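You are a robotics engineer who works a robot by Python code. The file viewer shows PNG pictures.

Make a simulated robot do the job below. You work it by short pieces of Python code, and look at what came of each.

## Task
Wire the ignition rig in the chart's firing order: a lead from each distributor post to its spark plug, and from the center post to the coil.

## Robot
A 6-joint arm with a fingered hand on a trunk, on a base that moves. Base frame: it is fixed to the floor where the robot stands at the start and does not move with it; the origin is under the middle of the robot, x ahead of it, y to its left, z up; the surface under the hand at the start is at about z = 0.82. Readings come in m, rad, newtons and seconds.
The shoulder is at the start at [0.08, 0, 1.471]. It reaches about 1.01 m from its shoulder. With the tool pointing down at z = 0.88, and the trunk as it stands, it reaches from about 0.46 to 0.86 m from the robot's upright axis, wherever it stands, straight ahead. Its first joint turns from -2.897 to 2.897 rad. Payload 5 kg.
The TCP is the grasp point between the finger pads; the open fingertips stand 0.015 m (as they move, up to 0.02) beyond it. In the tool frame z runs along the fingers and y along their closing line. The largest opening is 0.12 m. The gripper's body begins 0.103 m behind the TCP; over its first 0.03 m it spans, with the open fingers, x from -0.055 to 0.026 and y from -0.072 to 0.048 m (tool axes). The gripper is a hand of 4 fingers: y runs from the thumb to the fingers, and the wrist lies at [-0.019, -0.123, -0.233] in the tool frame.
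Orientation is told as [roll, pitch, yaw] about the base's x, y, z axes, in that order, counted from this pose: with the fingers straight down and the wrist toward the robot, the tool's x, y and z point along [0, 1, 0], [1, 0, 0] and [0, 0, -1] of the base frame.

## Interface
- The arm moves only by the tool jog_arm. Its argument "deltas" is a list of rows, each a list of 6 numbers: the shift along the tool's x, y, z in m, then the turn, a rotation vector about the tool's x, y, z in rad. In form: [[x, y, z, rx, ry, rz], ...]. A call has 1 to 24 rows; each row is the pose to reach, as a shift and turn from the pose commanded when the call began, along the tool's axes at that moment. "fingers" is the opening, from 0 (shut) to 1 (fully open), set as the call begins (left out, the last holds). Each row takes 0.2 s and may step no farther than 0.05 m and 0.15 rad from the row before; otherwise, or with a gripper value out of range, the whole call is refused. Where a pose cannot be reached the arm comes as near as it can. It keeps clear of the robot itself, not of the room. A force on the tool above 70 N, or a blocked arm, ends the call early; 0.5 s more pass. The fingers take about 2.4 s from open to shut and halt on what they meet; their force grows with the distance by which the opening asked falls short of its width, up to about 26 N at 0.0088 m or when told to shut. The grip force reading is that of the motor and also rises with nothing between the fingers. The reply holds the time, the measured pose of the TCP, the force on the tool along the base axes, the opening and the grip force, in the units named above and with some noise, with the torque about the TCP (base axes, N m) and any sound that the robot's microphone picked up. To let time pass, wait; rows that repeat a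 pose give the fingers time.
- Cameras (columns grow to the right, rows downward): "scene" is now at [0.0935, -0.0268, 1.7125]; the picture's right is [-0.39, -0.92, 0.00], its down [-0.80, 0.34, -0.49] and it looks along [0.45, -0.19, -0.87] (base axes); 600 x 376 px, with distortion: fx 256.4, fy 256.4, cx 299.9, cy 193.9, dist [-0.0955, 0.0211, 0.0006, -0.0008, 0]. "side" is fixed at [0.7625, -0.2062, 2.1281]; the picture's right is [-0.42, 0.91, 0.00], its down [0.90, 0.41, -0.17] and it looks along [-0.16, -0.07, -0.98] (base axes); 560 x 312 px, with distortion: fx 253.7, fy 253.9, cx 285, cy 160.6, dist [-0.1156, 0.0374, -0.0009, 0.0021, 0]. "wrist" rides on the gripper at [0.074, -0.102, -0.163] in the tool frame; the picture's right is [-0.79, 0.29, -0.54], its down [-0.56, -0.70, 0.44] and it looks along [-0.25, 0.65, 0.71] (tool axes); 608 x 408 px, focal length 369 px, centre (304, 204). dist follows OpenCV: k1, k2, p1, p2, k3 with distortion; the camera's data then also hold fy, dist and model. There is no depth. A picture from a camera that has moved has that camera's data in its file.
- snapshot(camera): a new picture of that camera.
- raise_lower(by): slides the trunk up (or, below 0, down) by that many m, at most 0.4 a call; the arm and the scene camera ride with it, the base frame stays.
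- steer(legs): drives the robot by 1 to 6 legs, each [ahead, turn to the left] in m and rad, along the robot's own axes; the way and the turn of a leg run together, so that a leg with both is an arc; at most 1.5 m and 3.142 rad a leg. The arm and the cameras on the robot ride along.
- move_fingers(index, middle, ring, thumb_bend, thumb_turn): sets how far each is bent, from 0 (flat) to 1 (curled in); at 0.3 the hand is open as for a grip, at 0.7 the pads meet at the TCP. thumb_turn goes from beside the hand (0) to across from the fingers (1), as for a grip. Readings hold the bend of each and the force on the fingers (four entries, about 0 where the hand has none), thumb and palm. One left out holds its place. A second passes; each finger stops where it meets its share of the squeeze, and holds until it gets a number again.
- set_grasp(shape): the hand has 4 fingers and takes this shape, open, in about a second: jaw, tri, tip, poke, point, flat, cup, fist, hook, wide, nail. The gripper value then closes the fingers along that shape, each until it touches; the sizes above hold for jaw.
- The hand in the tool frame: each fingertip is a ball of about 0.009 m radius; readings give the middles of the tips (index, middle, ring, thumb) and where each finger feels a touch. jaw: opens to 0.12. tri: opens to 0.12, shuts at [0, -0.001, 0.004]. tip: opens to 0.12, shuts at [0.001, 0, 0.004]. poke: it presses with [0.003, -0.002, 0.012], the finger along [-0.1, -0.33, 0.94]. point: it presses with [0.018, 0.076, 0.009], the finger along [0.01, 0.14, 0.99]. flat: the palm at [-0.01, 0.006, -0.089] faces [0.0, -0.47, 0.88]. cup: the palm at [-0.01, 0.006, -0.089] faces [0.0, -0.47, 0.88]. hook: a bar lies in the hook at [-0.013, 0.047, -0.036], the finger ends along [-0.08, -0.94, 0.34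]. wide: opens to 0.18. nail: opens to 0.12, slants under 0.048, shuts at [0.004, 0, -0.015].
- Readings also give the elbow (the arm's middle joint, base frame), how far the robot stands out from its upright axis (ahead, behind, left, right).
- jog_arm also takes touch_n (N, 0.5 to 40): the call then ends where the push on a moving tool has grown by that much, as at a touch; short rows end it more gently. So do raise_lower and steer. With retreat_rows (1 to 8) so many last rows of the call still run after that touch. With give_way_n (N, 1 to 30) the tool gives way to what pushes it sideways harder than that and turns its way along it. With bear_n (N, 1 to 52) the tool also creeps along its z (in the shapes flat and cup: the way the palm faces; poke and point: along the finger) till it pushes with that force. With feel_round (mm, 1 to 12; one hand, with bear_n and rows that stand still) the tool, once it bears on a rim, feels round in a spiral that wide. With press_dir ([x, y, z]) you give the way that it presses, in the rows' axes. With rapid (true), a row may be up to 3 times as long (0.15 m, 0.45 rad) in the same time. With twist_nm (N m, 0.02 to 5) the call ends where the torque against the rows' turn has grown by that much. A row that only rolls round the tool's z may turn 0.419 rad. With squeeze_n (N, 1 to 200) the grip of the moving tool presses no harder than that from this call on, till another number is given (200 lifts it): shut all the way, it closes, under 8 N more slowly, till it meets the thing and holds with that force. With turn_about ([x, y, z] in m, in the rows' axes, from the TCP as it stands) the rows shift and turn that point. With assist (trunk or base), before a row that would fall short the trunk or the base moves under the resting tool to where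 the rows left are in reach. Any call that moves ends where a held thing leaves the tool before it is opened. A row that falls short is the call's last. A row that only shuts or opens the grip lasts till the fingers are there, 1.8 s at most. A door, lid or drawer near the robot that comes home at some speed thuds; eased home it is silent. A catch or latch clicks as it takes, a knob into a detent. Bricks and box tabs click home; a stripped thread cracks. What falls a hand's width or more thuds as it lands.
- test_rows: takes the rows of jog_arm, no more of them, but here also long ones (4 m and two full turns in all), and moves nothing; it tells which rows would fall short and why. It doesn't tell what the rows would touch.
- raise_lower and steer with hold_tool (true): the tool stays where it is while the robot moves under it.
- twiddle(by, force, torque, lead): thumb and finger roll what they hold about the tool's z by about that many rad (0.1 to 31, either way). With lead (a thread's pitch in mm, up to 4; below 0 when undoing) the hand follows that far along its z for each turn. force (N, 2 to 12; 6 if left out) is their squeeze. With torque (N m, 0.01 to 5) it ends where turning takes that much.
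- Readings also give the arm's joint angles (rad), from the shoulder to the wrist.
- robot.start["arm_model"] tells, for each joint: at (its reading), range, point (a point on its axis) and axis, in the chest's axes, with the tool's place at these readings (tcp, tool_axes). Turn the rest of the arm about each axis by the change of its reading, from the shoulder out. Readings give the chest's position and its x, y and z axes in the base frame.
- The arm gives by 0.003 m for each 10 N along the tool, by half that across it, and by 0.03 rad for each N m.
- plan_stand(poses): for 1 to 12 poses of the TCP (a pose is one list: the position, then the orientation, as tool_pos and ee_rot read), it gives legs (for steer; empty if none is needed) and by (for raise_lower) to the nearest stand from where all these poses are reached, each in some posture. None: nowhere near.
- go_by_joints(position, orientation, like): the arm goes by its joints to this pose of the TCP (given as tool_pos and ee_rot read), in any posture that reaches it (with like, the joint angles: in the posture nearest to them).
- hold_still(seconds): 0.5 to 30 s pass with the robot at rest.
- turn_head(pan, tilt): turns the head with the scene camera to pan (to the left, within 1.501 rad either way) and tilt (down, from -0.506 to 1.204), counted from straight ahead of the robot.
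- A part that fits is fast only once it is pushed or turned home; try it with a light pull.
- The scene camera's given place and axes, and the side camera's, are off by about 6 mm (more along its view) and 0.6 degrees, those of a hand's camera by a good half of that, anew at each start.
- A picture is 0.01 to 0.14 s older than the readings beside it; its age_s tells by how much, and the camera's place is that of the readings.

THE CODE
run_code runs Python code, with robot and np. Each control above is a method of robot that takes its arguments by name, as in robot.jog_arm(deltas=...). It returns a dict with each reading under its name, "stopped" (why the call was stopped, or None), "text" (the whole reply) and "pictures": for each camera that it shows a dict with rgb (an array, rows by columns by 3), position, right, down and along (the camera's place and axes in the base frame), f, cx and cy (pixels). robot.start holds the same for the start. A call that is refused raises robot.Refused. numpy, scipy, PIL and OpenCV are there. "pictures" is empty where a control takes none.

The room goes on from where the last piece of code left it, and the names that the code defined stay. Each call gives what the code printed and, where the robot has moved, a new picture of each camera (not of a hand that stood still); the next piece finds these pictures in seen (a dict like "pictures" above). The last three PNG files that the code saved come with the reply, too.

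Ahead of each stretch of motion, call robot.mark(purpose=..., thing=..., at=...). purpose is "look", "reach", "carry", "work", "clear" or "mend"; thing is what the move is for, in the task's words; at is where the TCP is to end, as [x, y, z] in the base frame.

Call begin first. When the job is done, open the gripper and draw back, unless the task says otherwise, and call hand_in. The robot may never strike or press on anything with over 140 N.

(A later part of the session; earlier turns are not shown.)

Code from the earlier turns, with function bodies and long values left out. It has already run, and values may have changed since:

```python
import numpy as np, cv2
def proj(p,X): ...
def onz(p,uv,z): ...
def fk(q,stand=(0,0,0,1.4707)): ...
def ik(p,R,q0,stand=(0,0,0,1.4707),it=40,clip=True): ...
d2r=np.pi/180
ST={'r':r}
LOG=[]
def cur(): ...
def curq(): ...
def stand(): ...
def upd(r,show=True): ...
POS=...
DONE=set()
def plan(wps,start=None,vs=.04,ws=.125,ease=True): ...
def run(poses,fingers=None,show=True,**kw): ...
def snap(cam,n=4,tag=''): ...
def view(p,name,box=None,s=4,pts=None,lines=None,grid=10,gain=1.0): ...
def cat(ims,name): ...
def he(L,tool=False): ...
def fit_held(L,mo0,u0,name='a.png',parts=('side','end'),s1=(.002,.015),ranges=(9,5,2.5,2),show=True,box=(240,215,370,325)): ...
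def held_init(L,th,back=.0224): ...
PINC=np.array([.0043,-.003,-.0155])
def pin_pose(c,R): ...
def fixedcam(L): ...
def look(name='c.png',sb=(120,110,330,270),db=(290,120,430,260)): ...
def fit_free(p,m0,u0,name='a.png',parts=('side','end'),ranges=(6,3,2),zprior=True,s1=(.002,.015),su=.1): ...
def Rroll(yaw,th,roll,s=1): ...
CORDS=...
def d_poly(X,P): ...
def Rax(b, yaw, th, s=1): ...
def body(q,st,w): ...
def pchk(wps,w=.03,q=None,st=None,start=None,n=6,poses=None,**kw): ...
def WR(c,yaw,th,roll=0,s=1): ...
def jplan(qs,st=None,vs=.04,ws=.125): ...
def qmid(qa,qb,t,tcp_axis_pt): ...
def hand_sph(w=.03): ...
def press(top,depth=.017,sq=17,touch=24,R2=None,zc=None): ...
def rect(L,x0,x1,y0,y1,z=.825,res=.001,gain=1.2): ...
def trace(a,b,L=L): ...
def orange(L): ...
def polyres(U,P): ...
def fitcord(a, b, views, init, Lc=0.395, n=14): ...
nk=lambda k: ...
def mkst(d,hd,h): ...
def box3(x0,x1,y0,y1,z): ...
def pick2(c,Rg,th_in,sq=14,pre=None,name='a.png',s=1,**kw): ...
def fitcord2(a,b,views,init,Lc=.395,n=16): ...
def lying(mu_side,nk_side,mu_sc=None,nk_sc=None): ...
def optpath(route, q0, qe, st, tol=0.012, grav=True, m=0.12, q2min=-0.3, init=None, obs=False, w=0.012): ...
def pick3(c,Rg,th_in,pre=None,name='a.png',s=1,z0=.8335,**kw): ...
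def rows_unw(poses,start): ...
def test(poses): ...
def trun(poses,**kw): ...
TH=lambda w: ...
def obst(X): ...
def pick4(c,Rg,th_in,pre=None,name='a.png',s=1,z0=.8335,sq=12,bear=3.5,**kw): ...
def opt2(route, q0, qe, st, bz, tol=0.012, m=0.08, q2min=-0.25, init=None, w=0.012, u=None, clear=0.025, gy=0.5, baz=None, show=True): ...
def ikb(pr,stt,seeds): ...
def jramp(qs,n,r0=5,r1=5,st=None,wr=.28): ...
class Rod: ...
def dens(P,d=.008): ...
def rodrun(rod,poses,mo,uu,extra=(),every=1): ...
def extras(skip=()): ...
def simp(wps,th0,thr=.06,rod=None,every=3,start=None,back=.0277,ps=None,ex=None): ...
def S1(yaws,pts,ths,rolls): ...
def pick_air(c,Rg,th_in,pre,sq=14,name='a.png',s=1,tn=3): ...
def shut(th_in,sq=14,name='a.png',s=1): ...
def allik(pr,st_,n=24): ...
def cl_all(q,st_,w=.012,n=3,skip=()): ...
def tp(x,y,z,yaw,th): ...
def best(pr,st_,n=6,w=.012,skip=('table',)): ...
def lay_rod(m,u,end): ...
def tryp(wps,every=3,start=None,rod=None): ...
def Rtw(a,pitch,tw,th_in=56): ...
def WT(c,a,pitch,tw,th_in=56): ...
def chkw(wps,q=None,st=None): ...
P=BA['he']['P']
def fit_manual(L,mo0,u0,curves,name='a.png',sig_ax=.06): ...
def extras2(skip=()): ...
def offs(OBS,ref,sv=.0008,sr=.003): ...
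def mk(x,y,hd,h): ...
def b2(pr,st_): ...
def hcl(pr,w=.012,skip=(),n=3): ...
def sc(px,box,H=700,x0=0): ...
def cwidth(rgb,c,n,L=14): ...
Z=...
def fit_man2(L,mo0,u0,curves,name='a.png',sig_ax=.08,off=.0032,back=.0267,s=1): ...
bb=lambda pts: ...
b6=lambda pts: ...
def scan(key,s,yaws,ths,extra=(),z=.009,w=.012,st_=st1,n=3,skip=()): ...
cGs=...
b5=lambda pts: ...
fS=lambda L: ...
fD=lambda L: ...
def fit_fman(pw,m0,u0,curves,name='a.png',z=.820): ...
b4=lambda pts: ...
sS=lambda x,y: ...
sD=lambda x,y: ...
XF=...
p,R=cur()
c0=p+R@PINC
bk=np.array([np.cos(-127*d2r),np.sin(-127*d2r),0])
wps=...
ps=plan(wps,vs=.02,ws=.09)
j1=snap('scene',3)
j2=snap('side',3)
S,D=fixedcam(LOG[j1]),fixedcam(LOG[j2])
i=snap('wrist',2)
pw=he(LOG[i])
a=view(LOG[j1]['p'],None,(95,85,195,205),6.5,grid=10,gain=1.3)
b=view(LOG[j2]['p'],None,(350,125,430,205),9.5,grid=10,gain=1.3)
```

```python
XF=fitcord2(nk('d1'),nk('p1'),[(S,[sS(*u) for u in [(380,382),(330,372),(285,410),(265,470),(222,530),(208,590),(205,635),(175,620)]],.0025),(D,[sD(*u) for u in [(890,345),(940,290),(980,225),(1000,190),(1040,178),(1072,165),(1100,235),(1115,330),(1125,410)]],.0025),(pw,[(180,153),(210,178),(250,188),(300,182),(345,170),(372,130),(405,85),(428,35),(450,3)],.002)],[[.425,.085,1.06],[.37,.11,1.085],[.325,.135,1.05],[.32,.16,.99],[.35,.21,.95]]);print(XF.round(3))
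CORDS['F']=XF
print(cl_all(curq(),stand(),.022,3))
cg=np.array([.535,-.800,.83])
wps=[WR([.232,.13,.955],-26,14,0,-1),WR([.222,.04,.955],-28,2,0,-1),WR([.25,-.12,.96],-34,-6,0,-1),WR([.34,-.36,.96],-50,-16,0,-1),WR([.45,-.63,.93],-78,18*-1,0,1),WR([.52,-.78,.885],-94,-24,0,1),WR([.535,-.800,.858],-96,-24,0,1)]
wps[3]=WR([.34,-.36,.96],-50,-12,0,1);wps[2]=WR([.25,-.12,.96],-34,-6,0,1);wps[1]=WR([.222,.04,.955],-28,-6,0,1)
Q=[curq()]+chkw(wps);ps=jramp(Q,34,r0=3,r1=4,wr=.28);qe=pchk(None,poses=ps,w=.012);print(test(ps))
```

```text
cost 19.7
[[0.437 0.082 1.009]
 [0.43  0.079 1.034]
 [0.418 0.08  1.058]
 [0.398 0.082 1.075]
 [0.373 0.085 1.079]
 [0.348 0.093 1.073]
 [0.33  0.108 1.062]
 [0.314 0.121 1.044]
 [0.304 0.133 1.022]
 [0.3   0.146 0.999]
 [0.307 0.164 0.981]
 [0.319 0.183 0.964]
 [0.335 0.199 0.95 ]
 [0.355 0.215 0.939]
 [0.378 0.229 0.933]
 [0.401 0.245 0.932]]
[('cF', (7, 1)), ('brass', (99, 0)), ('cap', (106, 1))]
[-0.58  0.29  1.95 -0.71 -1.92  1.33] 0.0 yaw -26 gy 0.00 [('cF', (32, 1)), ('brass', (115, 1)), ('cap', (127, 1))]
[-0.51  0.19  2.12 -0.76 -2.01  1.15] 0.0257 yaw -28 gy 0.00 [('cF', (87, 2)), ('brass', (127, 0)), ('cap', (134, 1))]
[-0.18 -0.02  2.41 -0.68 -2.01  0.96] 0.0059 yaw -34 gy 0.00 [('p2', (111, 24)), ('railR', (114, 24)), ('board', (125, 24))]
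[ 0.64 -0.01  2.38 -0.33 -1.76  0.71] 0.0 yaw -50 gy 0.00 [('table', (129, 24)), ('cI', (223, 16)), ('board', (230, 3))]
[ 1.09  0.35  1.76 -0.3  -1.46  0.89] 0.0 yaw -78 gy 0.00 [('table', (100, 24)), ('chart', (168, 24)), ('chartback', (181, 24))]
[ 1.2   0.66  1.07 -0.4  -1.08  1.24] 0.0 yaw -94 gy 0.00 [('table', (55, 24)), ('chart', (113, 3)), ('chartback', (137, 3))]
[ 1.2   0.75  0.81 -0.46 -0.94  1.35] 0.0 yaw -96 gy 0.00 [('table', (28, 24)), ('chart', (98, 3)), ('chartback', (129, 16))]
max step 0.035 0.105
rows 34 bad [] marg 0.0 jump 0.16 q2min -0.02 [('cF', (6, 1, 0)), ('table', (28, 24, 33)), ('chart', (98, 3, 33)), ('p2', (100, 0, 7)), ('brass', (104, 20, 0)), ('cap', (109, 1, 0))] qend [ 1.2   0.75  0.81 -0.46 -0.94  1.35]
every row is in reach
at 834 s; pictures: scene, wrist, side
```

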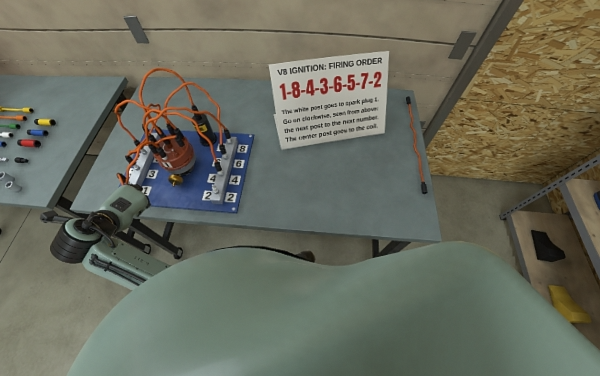

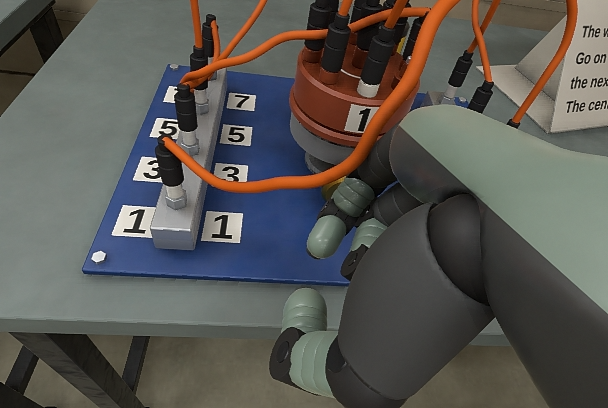

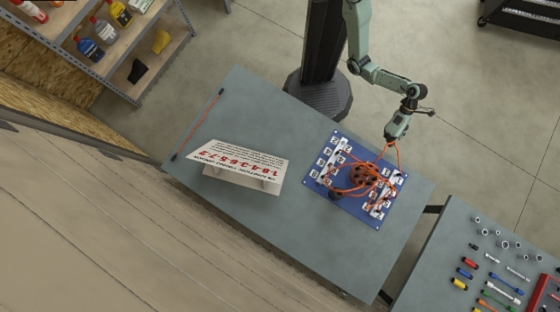

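```python
Q2=[curq(),np.array([-.545,.22,2.04,-.63,-1.74,1.43]),np.array([-.25,.07,2.25,-.5,-1.68,1.28]),np.array([.45,.04,2.2,-.38,-1.52,1.12]),np.array([1.03,.34,1.72,-.34,-1.33,1.06]),Q[-2],Q[-1]]
for q in Q2:print((fk(q,stand())[0]+fk(q,stand())[1]@PINC).round(3),cl_all(q,stand(),.02,2))
ps=jramp(Q2,33,r0=3,r1=4,wr=.28);qe=pchk(None,poses=ps,w=.02);print(test(ps))
scan('d2',1,(118,125,132),(58,70),st_=stand(),n=4)
scan('d2',1,(118,125,132),(58,70),st_=stand(),n=4,z=.045)
```

```text
[0.263 0.161 0.959] [('cF', (7, 1)), ('brass', (99, 0))]
[0.247 0.142 0.972] [('cF', (17, 1)), ('brass', (112, 0))]
[0.306 0.014 0.977] [('p2', (77, 22)), ('cI', (83, 1))]
[ 0.426 -0.279  0.955] [('table', (126, 24)), ('chart', (145, 24))]
[ 0.487 -0.615  0.933] [('table', (104, 24)), ('chart', (136, 24))]
[ 0.52  -0.78   0.885] [('table', (55, 24)), ('chart', (111, 3))]
[ 0.535 -0.8    0.858] [('table', (28, 24)), ('chart', (95, 3))]
max step 0.036 0.056
rows 33 bad [] marg 0.27 jump 0.17 q2min 0.04 [('cF', (8, 1, 0)), ('table', (28, 24, 32)), ('p4', (32, 0, 8)), ('cI', (33, 0, 8)), ('p2', (53, 24, 8)), ('p6', (89, 0, 9))] qend [ 1.2   0.75  0.81 -0.46 -0.94  1.35]
every row is in reach
d2 1 118 58 m0.71 q20.30 [('cF', -10), ('d1', -8), ('d7', 4), ('cD', 11)] | 70 m0.72 q20.20 [('cF', -7), ('d1', 0), ('d7', 5), ('cD', 12)]
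d2 1 125 58 m0.62 q20.34 [('cF', -10), ('d1', -4), ('d7', 1), ('cD', 8)] | 70 m0.71 q20.25 [('cF', -3), ('d7', 2), ('d1', 3), ('cD', 10)]
d2 1 132 58 m0.53 q20.39 [('cF', -8), ('d7', -2), ('d1', 0), ('cI', 1)] | 70 m0.62 q20.30 [('d7', -2), ('cF', 1), ('d1', 4), ('cI', 5)]
d2 1 118 58 m0.64 q20.34 [('cF', -7), ('d1', 3), ('d7', 8), ('cE', 12)] | 70 m0.66 q20.24 [('cF', -6), ('d1', 4), ('d7', 9), ('cD', 20)]
d2 1 125 58 m0.56 q20.38 [('cF', -6), ('d7', 5), ('d1', 6), ('cE', 15)] | 70 m0.72 q20.28 [('cF', -2), ('d7', 6), ('d1', 7), ('cD', 18)]
d2 1 132 58 m0.48 q20.42 [('cF', -2), ('d7', 2), ('d1', 9), ('cI', 11)] | 70 m0.63 q20.34 [('d7', 2), ('cF', 2), ('d1', 8), ('cI', 11)]
at 834 s; pictures: scene, wrist, side
```

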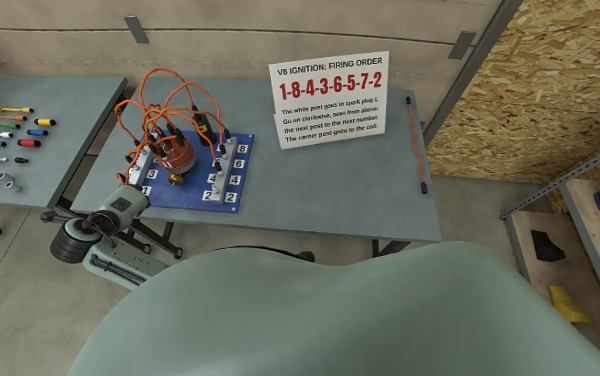

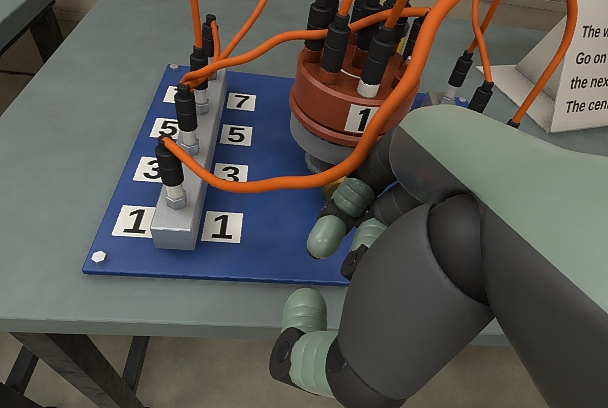

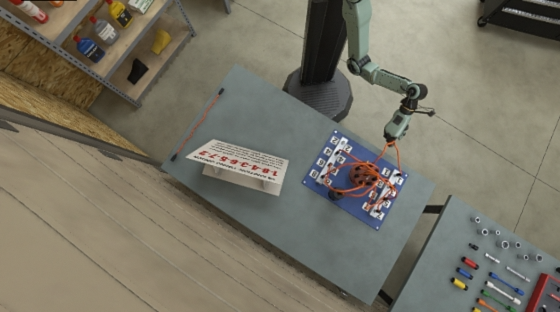

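```python
robot.mark(purpose='reach',thing='spare lead for plug 2',at=WR(cg,-96,-24,0)[0].tolist())
r=trun(ps,fingers=0,squeeze_n=10)
i=snap('wrist',2);pw=he(LOG[i]);t=LOG[i]['tp']+np.array(LOG[i]['tips'])@LOG[i]['tR'].T;print(t[[0,3]].round(4))
view(LOG[i]['p'],'a.png',None,2,grid=20,lines=[proj(pw,cGs)],pts={'m':proj(pw,np.r_[t[[0,3],:2].mean(0),.824])[0]})
```

```text
t 837.8 stop None p [0.4388, -0.3403, 0.9361] e [0.482, -0.023, -1.046] F [0.3, -0.8, 0.1] w 0.0 g 10.4 q [0.578, 0.056, 0.0, 2.168, -0.361, -1.492, 1.098] h 1.3594
   | joints allow a turn about the tool's z of: [0.698, -2.793]
t 841.3 stop None p [0.5353, -0.806, 0.843] e [0.42, -0.003, -1.679] F [0.5, 0.4, 0.8] w 0.0 g 10.0 q [1.203, 0.752, 0.0, 0.813, -0.466, -0.944, 1.351] h 1.3594
   | joints allow a turn about the tool's z of: [0.349, -1.571]
[[ 0.5343 -0.8107  0.859 ]
 [ 0.5319 -0.7971  0.8594]]
at 841 s; pictures: scene, wrist, side, a.png
```

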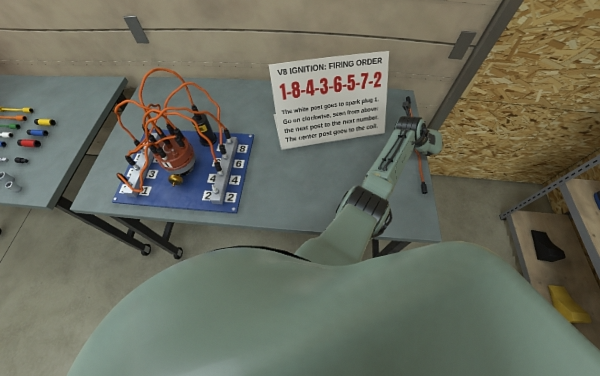

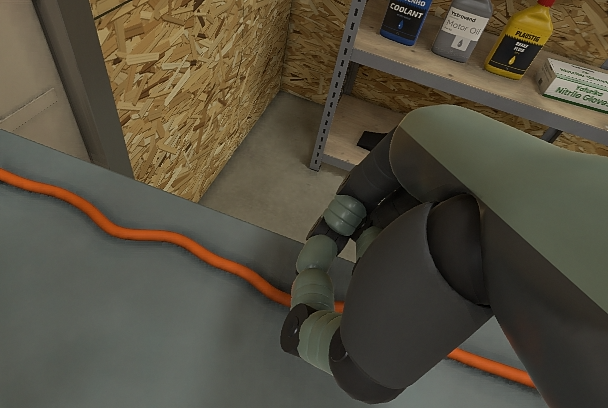

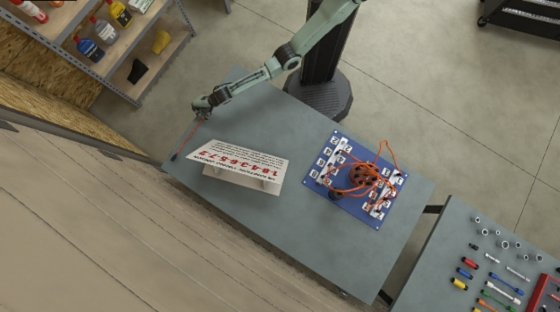

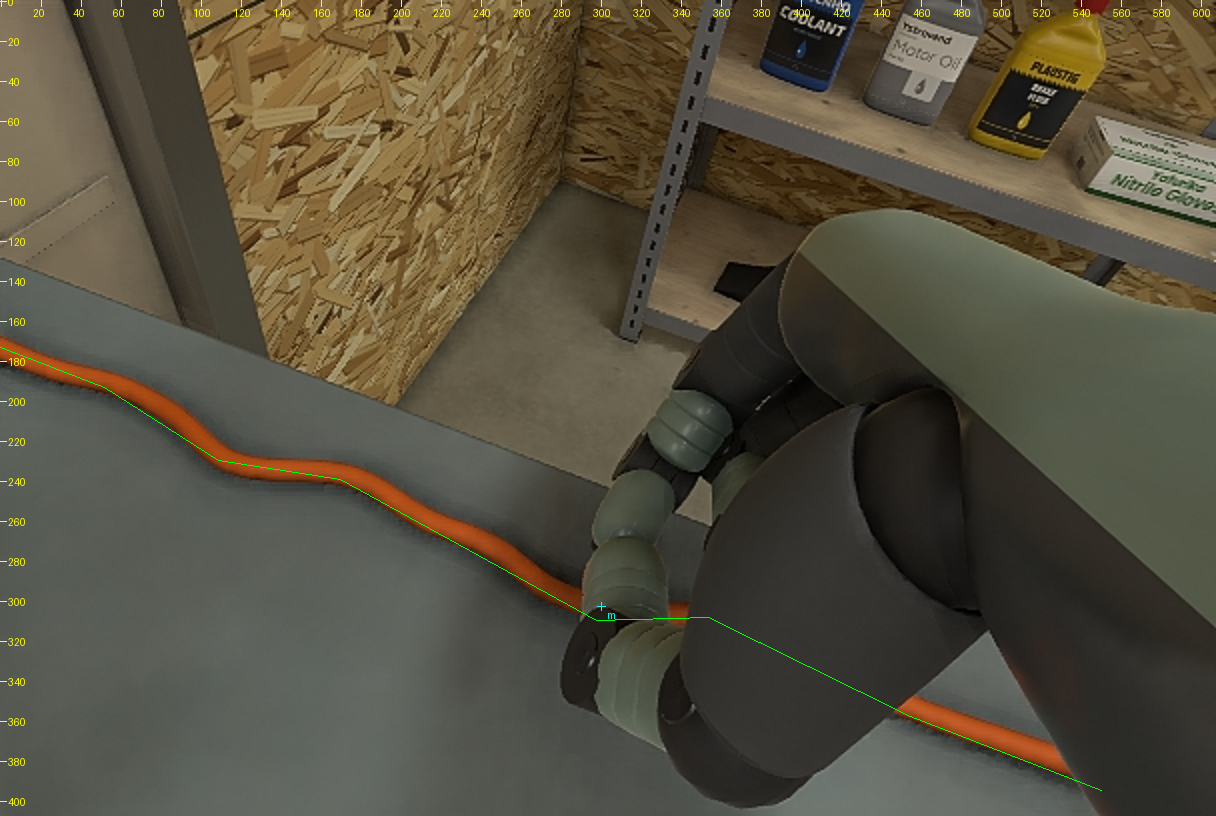

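```python
p,R=cur();t=p+np.array(ST['r']['fingertips'])@R.T;dz=t[[0,3],2].mean()
r=run([(p-Z*(dz-z),R) for z in (.850,.842)],show=False)
r=run([(p-Z*(dz-z),R) for z in (.838,.835,.832,.830)],touch_n=2.2)
p,R=cur();t=p+np.array(r['fingertips'])@R.T;print(t[[0,3]].round(4))
dv=np.array([-.253,.062,0]);robot.mark(purpose='work',thing='spare lead for plug 2',at=(p+dv).tolist())
print(test([(p+dv*k,R) for k in (.3,.6,1)]))
r=run([(p+dv*k,R) for k in (.015,.06,.13,.21,.29,.36,.40)],bear_n=2.5,press_dir=(R.T@[0,0,-1]).tolist())
j1,j2=look('c.png',(350,80,460,260),(160,45,270,170))
```

```text
t 843.3 stop stopped in row 3: the force on the tool changed by as much as was asked; the commanded pose now lies on the row's line, as far along as the tool got p [0.5341, -0.807, 0.8207] e [0.42, -0.003, -1.679] F [-0.1, 0.2, 0.8] w 0.0 g 10.2 q [1.204, 0.778, 0.0, 0.691, -0.501, -0.859, 1.405] h 1.3594
   | joints allow a turn about the tool's z of: [0.175, -0.698]
   | stopped in row 3: the force on the tool changed by as much as was asked; the commanded pose now lies on the row's line, as far along as the tool got
[[ 0.5331 -0.8117  0.8367]
 [ 0.5307 -0.7981  0.8371]]
every row is in reach
t 845.2 stop None p [0.435, -0.7812, 0.8178] e [0.425, -0.005, -1.679] F [1.4, 0.8, 3.2] w 0.0 g 10.1 q [1.274, 0.445, 0.0, 1.278, -0.379, -1.056, 1.199] h 1.3594
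   | joints allow a turn about the tool's z of: [1.222, -2.094]
at 845 s; pictures: scene, wrist, side, c.png
```

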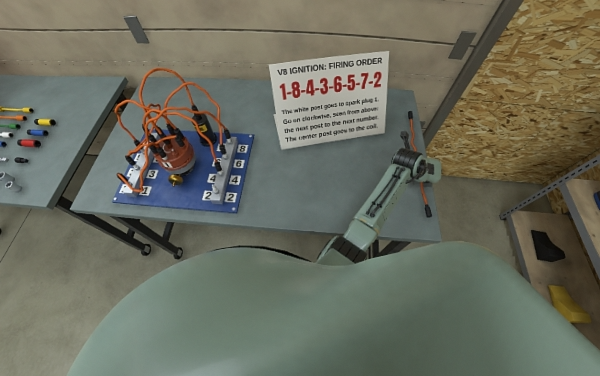

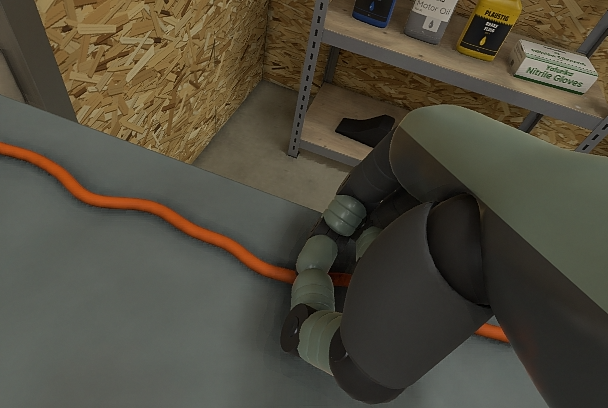

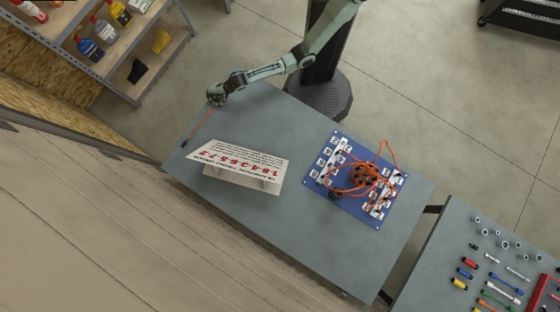

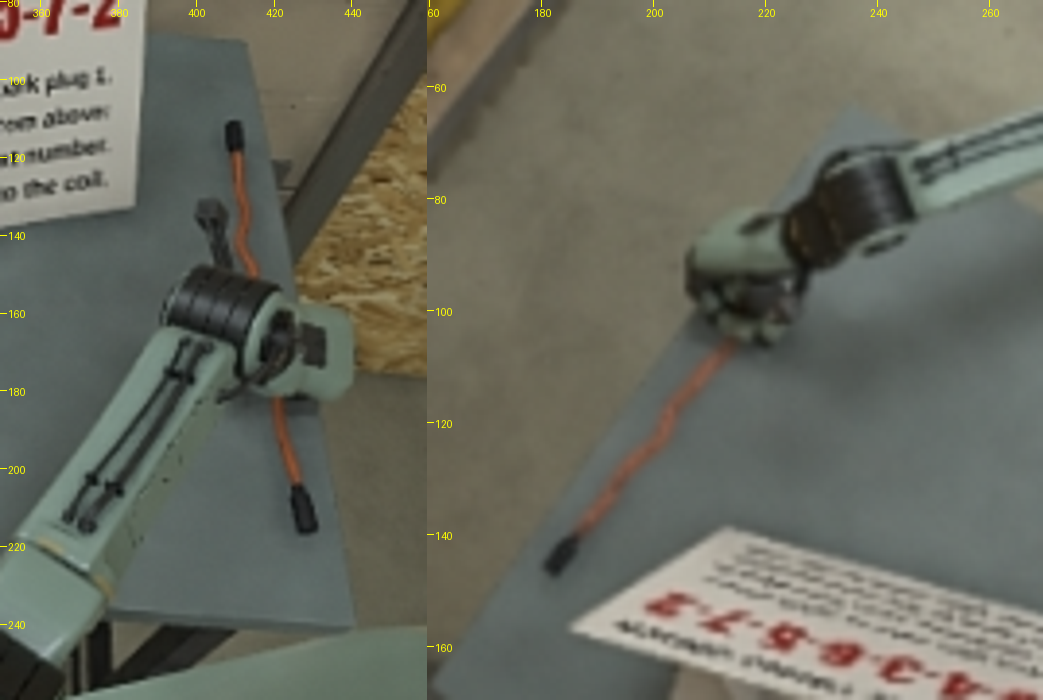

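```python
S,D=fixedcam(LOG[j1]),fixedcam(LOG[j2]);sb=(350,80,460,260);db=(160,45,270,170)
mG,uG=lying(sc((552,573),db,x0=427),sc((574,538),db,x0=427),sc((233,122),sb),sc((236,154),sb));print('near mouth',onz(S,sc((307,533),sb),.829))
need=mG[0]-.578;print(need)
p,R=cur();dv=np.array([-1,.22,0])*min(need,.17)
n=8;ks=np.cumsum([.3,.8,1,1,1,1,.8,.35]);ks/=ks[-1]
print(test([(p+dv*k,R) for k in ks]))
r=run([(p+dv*k,R) for k in ks],bear_n=2.5,press_dir=(R.T@[0,0,-1]).tolist())
j1,j2=look('c.png',sb,db)
```

```text
[ 0.7261 -0.8301  0.829 ] az -9 len 0.044
near mouth [ 0.2449 -0.768   0.829 ]
0.1480957521444427
every row is in reach
t 847.2 stop None p [0.2876, -0.7493, 0.8184] e [0.422, -0.005, -1.677] F [1.3, 0.7, 2.4] w 0.0 g 10.0 q [1.442, 0.12, 0.0, 1.747, -0.239, -1.145, 0.974] h 1.3594
   | joints allow a turn about the tool's z of: [1.745, -3.491]
at 847 s; pictures: scene, wrist, side, c.png
```

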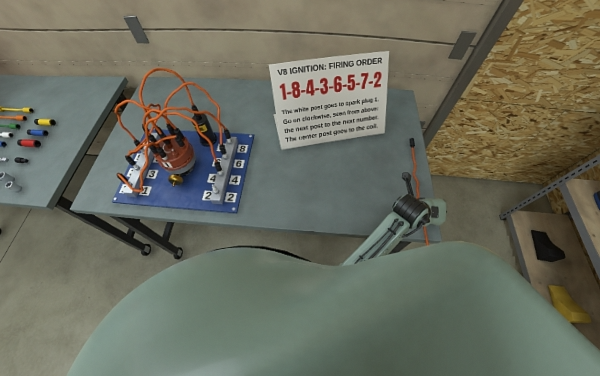

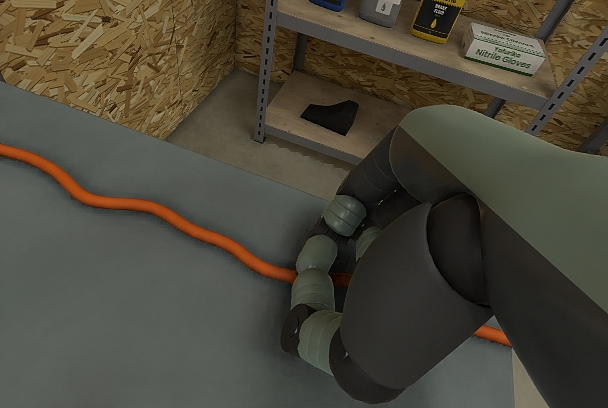

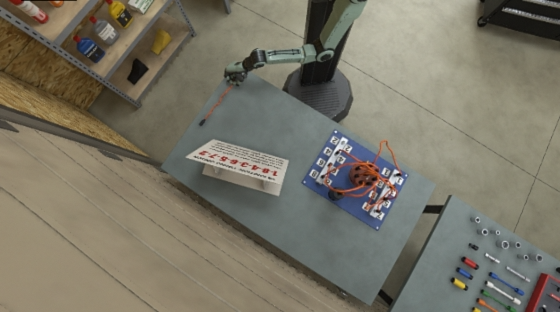

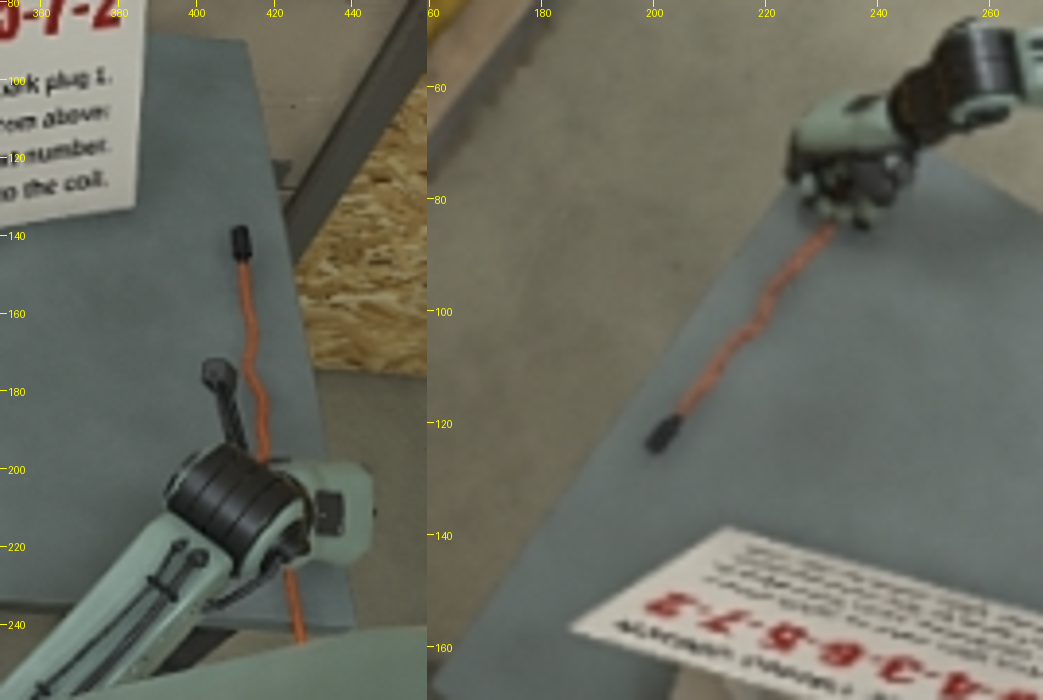

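```python
S,D=fixedcam(LOG[j1]),fixedcam(LOG[j2])
mG,uG=lying(sc((653,450),db,x0=427),sc((677,417),db,x0=427),sc((239,227),sb),sc((243,263),sb))
cG=mG-.026*uG+[0,-.002,0];azG=np.arctan2(uG[1],uG[0])/d2r
p,R=cur();c0=p+R@PINC;Rg=Rroll(azG-90,-25,1)
wps=[WR(c0+[.008,0,.022],-96,-24,0),WR([.42,-.772,.872],-97,-25,1),pin_pose(np.r_[cG[:2]-[.003,0],.860],Rg)]
ps=plan(wps,vs=.032);qe=pchk(None,poses=ps,w=.03);print(ik(*pin_pose(np.r_[cG[:2],.829],Rg),qe,stand()))
robot.mark(purpose='reach',thing='boot of the lead for plug 2',at=pin_pose(cG,Rg)[0].tolist())
r=trun(ps,fingers=.24)
i=snap('wrist',2);pw=he(LOG[i])
mG,uG=fit_free(pw,mG+[-.001,-.002,0],uG,'b.png',ranges=(9,5,3,2))
```

```text
[ 0.5777 -0.7964  0.829 ] az -10 len 0.043
rows 11 bad [] marg 0.7 jump 0.17 q2min 0.14 [('table', (23, 24, 0)), ('chart', (77, 3, 10)), ('chartback', (109, 21, 10)), ('board', (345, 34, 4)), ('door', (351, 16, 10)), ('railR', (393, 34, 5))] qend [ 1.16  0.79  0.73 -0.55 -0.94  1.5 ]
(array([ 1.1611,  0.8481,  0.5232, -0.6262, -0.8133,  1.6074]), np.float64(2.0618735664868052e-06))
t 849.7 stop None p [0.5492, -0.7988, 0.8415] e [0.434, -0.012, -1.738] F [0.2, 0.2, -0.1] w 0.0282 g 0.0 q [1.166, 0.796, 0.0, 0.712, -0.552, -0.927, 1.497] h 1.3599
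   | joints allow a turn about the tool's z of: [0.175, -0.873]
mouth [ 0.576  -0.7994  0.8286] az -11.2 pitch 2.0 (25, 25, 0.31)
at 850 s; pictures: scene, wrist, side, b.png
```

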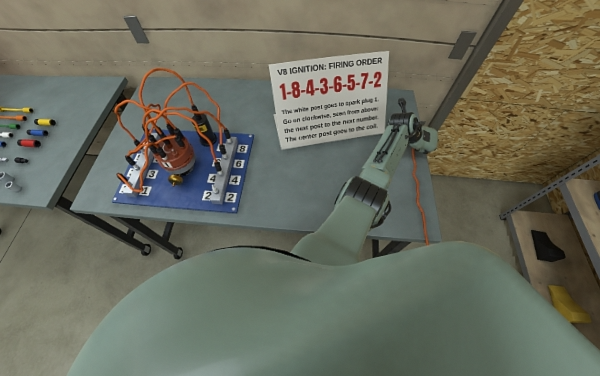

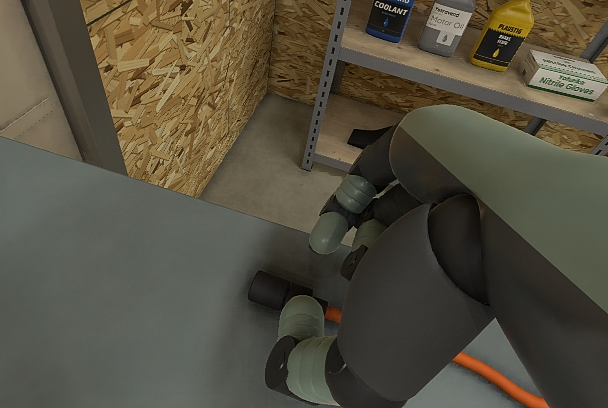

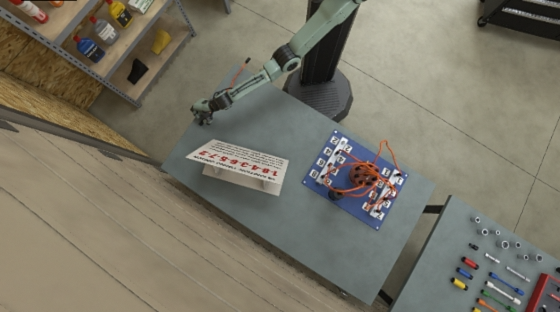

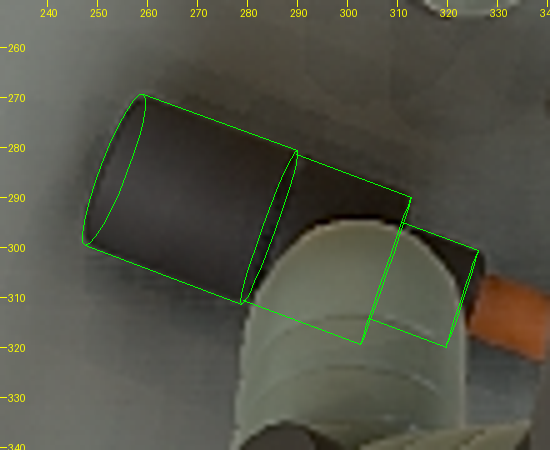

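```python
cG=mG-.026*uG;azG=np.arctan2(uG[1],uG[0])/d2r;Rg=Rroll(azG-90,-25,1)
r=run(plan([pin_pose(np.r_[cG[:2],.8365],Rg)],vs=.012,ws=.06,ease=False),show=False)
r=run([pin_pose(np.r_[cG[:2],z],Rg) for z in (.8335,.831,.8285,.826,.824)],touch_n=4.5)
p,R=cur();t=p+np.array(r['fingertips'])@R.T;print(t[[0,3]].round(4),cG)
r=upd(robot.jog_arm(deltas=[[0]*6]*5,fingers=0,squeeze_n=14,bear_n=5,press_dir=(R.T@[0,0,-1]).tolist()))
p,R=cur();t=p+np.array(r['fingertips'])@R.T;print(t[[0,3]].round(4),np.linalg.norm(t[0]-t[3]))
i=snap('wrist',1,'picked')
mo,uu,_=fit_held(LOG[i],*held_init(LOG[i],64*d2r,.026),'a.png',ranges=(10,5,2.5,2))
```

```text
t 851.9 stop stopped in row 4: the force on the tool changed by as much as was asked; the commanded pose now lies on the row's line, as far along as the tool got p [0.5521, -0.7967, 0.8156] e [0.437, -0.018, -1.769] F [0.0, 0.0, 1.6] w 0.0289 g 0.0 q [1.154, 0.852, 0.0, 0.522, -0.644, -0.838, 1.646] h 1.3598
   | touch: [-, -, -, [-0.0023, -0.0273, -0.0075]]
   | joints allow a turn about the tool's z of: [0.0, -0.698]
   | stopped in row 4: the force on the tool changed by as much as was asked; the commanded pose now lies on the row's line, as far along as the tool got
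[[ 0.545  -0.8193  0.8304]
 [ 0.5532 -0.7705  0.8305]] [ 0.5505 -0.7944  0.8294]
t 854.6 stop None p [0.5516, -0.7966, 0.8132] e [0.437, -0.016, -1.769] F [-0.6, 1.5, 4.4] w 0.0116 g 13.9 q [1.154, 0.855, 0.0, 0.51, -0.648, -0.829, 1.653] h 1.3598
   | mean force: [-0.72, 1.14, 4.86]
   | touch: [[0.0051, 0.0056, -0.0159], -, -, [0.0029, -0.0127, -0.0139]]
   | joints allow a turn about the tool's z of: [0.0, -0.698]
[[ 0.5486 -0.8078  0.8297]
 [ 0.5512 -0.778   0.8308]] 0.02992022727186412
held mouth [ 0.0287 -0.0043 -0.0016] u [ 0.8897 -0.0534  0.4534] th 63.0 uy -3.1 back 0.0279 off [-0.0011  0.0002  0.0023] (23, 25, 0.05)
at 855 s; pictures: scene, wrist, side, a.png
```

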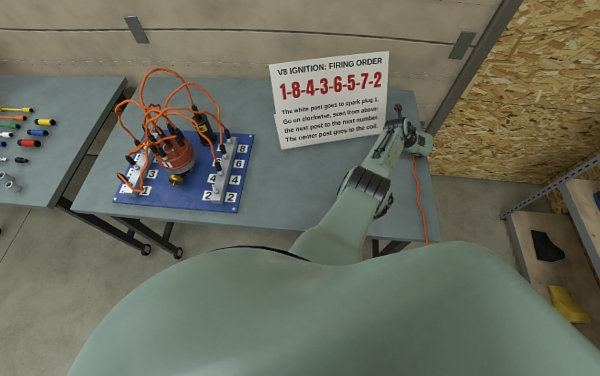

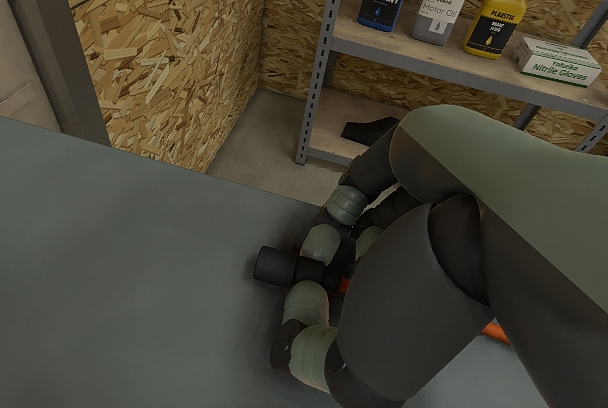

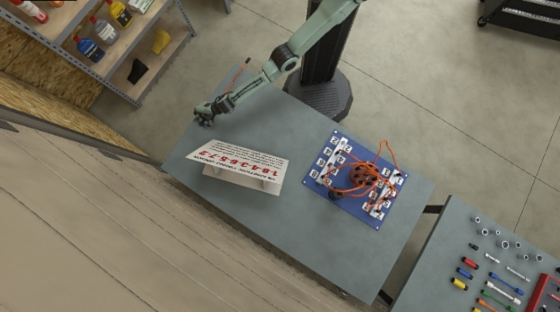

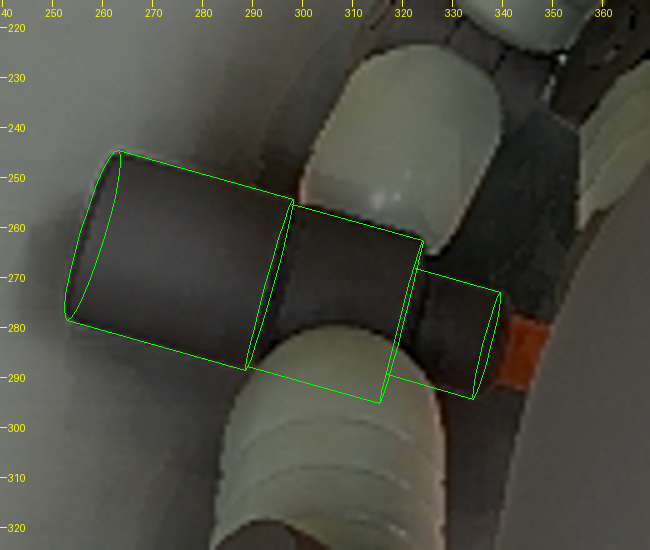

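```python
p,R=cur();d2=np.array(POS['d2']);th=63.5
wA=[WT([.535,-.72,.868],0,-4,2,th),WT([.515,-.60,.876],22,-4,3,th),WT([.495,-.45,.88],46,-4,4,th),WT([.482,-.30,.892],60,-4,10,th)]
wB=[WT([.472,-.235,.93],65,-2,26,th),WT([.452,-.185,.98],70,5,44,th),WT([.42,-.13,1.036],77,25,62,th),WT([.392,-.065,1.062],83,49,78,th),WT([.40,-.008,1.056],87,67,100,th),WT(d2+[-.013,-.011,.046],88,75,119,th)]
QA=chkw(wA);QB=chkw(wB,QA[-1]);psB=jramp([QA[-1]]+QB,24,r0=2,r1=4,wr=.2);pchk(None,poses=psB,w=.011,q=QA[-1])
robot.mark(purpose='carry',thing='lead for plug 2',at=wB[-1][0].tolist())
r=run([(p+[-.001,.001,.006],R),(p+[-.002,.004,.016],R),(p+[-.003,.009,.025],R)],show=False)
r=upd(robot.jog_arm(deltas=[[0]*6]*2,fingers=0,squeeze_n=23))
i=snap('wrist',1);mo,uu,im=fit_held(LOG[i],mo,uu,'a.png')
```

```text
[ 1.13  0.52  1.2  -0.4  -0.97  1.3 ] 0.0 yaw -90 gy 0.03 [('table', (39, 24)), ('chart', (79, 25)), ('chartback', (111, 3))]
[ 1.08  0.31  1.56 -0.11 -1.02  0.88] 0.0 yaw -68 gy 0.05 [('table', (47, 25)), ('chart', (79, 24)), ('chartback', (109, 24))]
[ 0.96  0.15  1.78  0.14 -1.07  0.55] 0.0 yaw -44 gy 0.07 [('table', (50, 25)), ('chart', (73, 24)), ('chartback', (88, 1))]
[ 0.7   0.03  1.92  0.1  -0.99  0.55] 0.0 yaw -31 gy 0.17 [('table', (61, 25)), ('chart', (66, 0)), ('chartback', (70, 1))]
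[ 0.5  -0.07  2.01 -0.14 -0.75  0.62] 0.0 yaw -26 gy 0.44 [('table', (90, 3)), ('chart', (96, 0)), ('chartback', (97, 0))]
[ 0.34 -0.14  2.09 -0.45 -0.55  0.67] 0.0 yaw -15 gy 0.69 [('p4', (88, 3)), ('cI', (89, 3)), ('p6', (95, 24))]
[ 0.23 -0.18  2.21 -0.36 -0.46  0.14] 0.0 yaw 25 gy 0.80 [('cI', (47, 24)), ('p4', (71, 19)), ('cE', (96, 0))]
[ 0.16 -0.15  2.28  0.12 -0.54 -0.76] 0.0 yaw 67 gy 0.64 [('cI', (39, 24)), ('p4', (83, 3)), ('cE', (90, 0))]
[ 0.25 -0.02  2.17  0.8  -0.81 -1.67] 0.0 yaw 98 gy 0.38 [('cI', (35, 3)), ('cF', (38, 1)), ('d7', (68, 24))]
[ 0.31  0.18  1.89  1.11 -1.08 -2.1 ] 0.0 yaw 118 gy 0.23 [('cF', (12, 23)), ('d1', (19, 24)), ('cI', (21, 4))]
max step 0.027 0.135
rows 24 bad [] marg 0.29 jump 0.24 q2min -0.18 [('cF', (12, 23, 23)), ('d1', (19, 24, 23)), ('cI', (21, 4, 22)), ('d7', (24, 25, 23)), ('cD', (30, 25, 23)), ('cE', (35, 22, 23))] qend [ 0.31  0.18  1.89  1.11 -1.08 -2.1 ]
t 856.2 stop None p [0.5489, -0.7873, 0.8367] e [0.436, -0.02, -1.768] F [-0.1, -0.3, -0.7] w 0.0101 g 10.8 q [1.145, 0.771, 0.0, 0.744, -0.585, -0.958, 1.552] h 1.3592
   | mean force: [-0.14, -0.08, -0.5]
   | touch: [[0.0049, 0.0065, -0.0143], -, -, [0.0041, -0.0101, -0.0172]]
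   | joints allow a turn about the tool's z of: [0.349, -0.873]
held mouth [ 0.0284 -0.0032 -0.0005] u [ 0.8887 -0.0081  0.4585] th 62.7 uy -0.5 back 0.0285 off [-0.0014  0.0003  0.0027] (25, 25, 0.08)
at 856 s; pictures: scene, wrist, side, a.png
```

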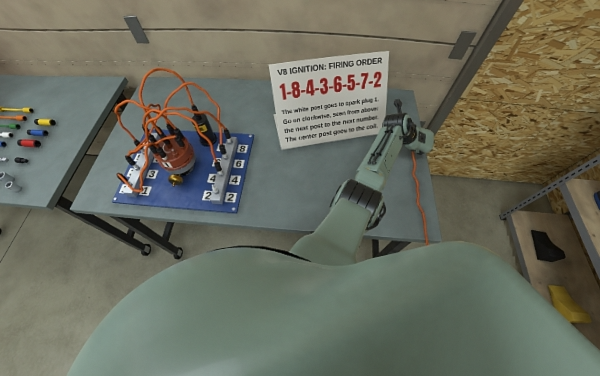

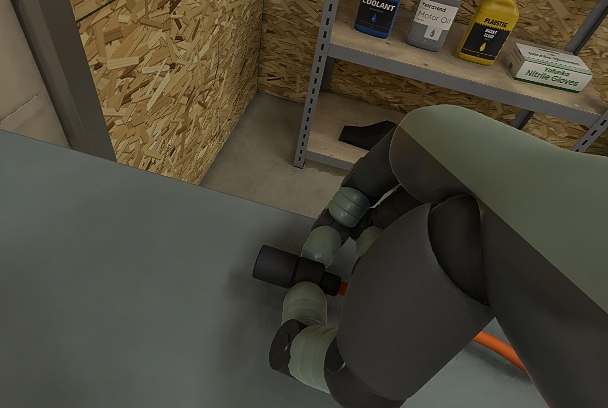

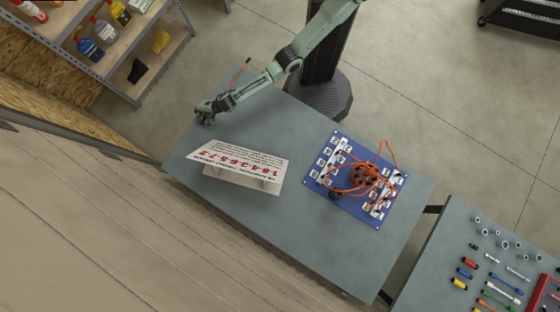

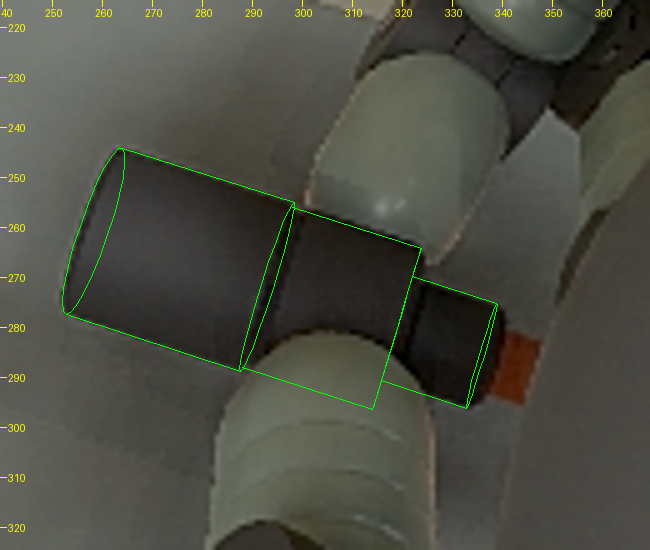

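```python
Q=[curq()]+chkw(wA);ps=jramp(Q,19,r0=3,r1=3,wr=.25)
r=trun(ps,fingers=0,squeeze_n=30)
i=snap('wrist',1);mo,uu,im=fit_held(LOG[i],mo,uu,'a.png')
```

```text
[ 1.13  0.52  1.21 -0.4  -0.98  1.29] 0.0 yaw -90 gy 0.03 [('table', (39, 24)), ('chart', (79, 25)), ('chartback', (111, 3))]
[ 1.08  0.3   1.57 -0.11 -1.02  0.88] 0.0 yaw -68 gy 0.05 [('table', (47, 25)), ('chart', (79, 24)), ('chartback', (109, 24))]
[ 0.96  0.14  1.79  0.14 -1.08  0.55] 0.0 yaw -44 gy 0.07 [('table', (50, 25)), ('chart', (73, 24)), ('chartback', (88, 1))]
[ 0.69  0.02  1.93  0.1  -1.    0.55] 0.0 yaw -31 gy 0.17 [('table', (61, 25)), ('chart', (66, 0)), ('chartback', (70, 1))]
max step 0.031 0.099
t 860.3 stop None p [0.4886, -0.2994, 0.8763] e [0.535, -0.172, -0.54] F [-0.7, -0.9, 0.8] w 0.0084 g 11.4 q [0.696, 0.024, 0.0, 1.925, 0.096, -0.993, 0.55] h 1.3592
   | touch: [[0.0051, 0.0068, -0.0137], -, -, [0.0038, -0.0099, -0.0159]]
   | joints allow a turn about the tool's z of: [1.571, -2.618]
held mouth [ 0.029  -0.0022 -0.0002] u [0.8972 0.0198 0.4412] th 63.8 uy 1.1 back 0.0282 off [-0.0012  0.0003  0.0024] (25, 25, 0.09)
at 860 s; pictures: scene, wrist, side, a.png
```

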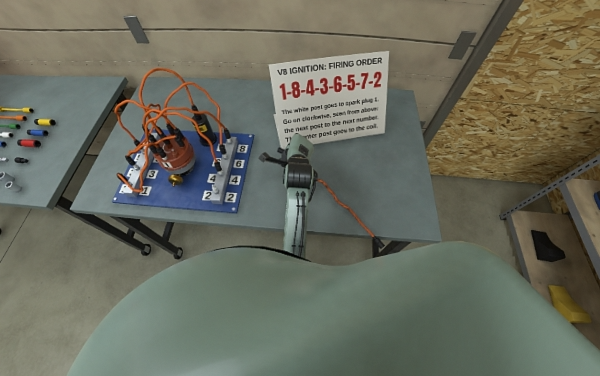

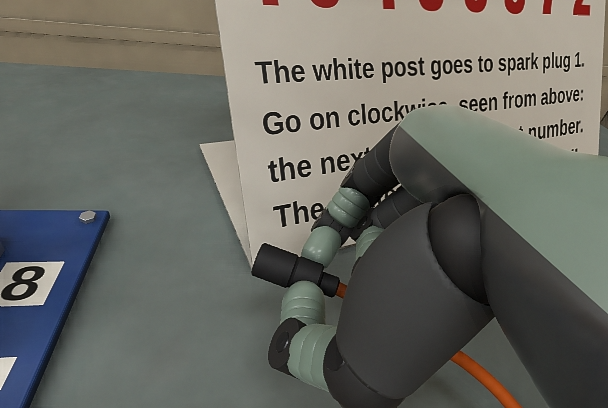

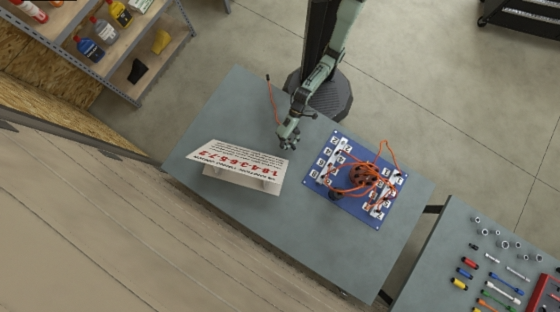

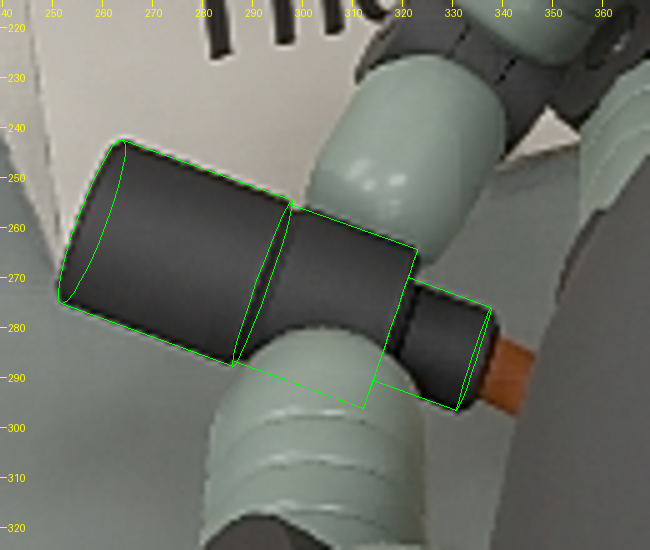

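```python
wB[-1]=WT(d2+[-.013,-.011,.046],88,75,122,th)
Q=[curq()]+chkw(wB);ps=jramp(Q,24,r0=2,r1=4,wr=.19);pchk(None,poses=ps,w=.011)
r=trun(ps)
i=snap('wrist',1);pw=he(LOG[i])
view(LOG[i]['p'],'b.png',(170,190,370,360),5,gain=1.6,pts={k:proj(pw,P[k])[0] for k in ('d2',)})
```

```text
[ 0.5  -0.07  2.02 -0.15 -0.76  0.63] 0.0 yaw -26 gy 0.44 [('table', (90, 3)), ('chart', (96, 0)), ('chartback', (97, 0))]
[ 0.34 -0.15  2.09 -0.46 -0.55  0.67] 0.0 yaw -15 gy 0.69 [('p4', (88, 3)), ('cI', (89, 3)), ('p6', (95, 24))]
[ 0.22 -0.18  2.21 -0.37 -0.46  0.14] 0.0 yaw 25 gy 0.80 [('cI', (47, 24)), ('p4', (71, 19)), ('cE', (96, 0))]
[ 0.16 -0.15  2.28  0.11 -0.55 -0.76] 0.0 yaw 67 gy 0.64 [('cI', (39, 24)), ('p4', (83, 3)), ('cE', (90, 0))]
[ 0.25 -0.02  2.17  0.79 -0.81 -1.66] 0.0 yaw 98 gy 0.38 [('cI', (35, 3)), ('cF', (38, 1)), ('d7', (68, 24))]
[ 0.32  0.2   1.87  1.16 -1.13 -2.15] 0.0 yaw 121 gy 0.22 [('cF', (13, 23)), ('cI', (19, 4)), ('d1', (20, 24))]
max step 0.027 0.14
rows 24 bad [] marg 0.28 jump 0.25 q2min -0.18 [('cF', (13, 23, 23)), ('cI', (19, 4, 22)), ('d1', (20, 24, 23)), ('d7', (23, 25, 23)), ('cD', (29, 25, 23)), ('cE', (36, 22, 23))] qend [ 0.32  0.2   1.87  1.16 -1.13 -2.15]
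t 865.9 stop None p [0.4448, 0.0464, 1.0313] e [-1.251, -0.217, 2.114] F [-0.6, 0.0, -0.4] w 0.008 g 11.3 q [0.326, 0.197, 0.0, 1.866, 1.164, -1.134, -2.157] h 1.3592
   | touch: [[0.0049, 0.0062, -0.0154], -, -, [0.0027, -0.0117, -0.016]]
   | joints allow a turn about the tool's z of: [1.222, -1.571]
at 866 s; pictures: scene, wrist, side, b.png
```

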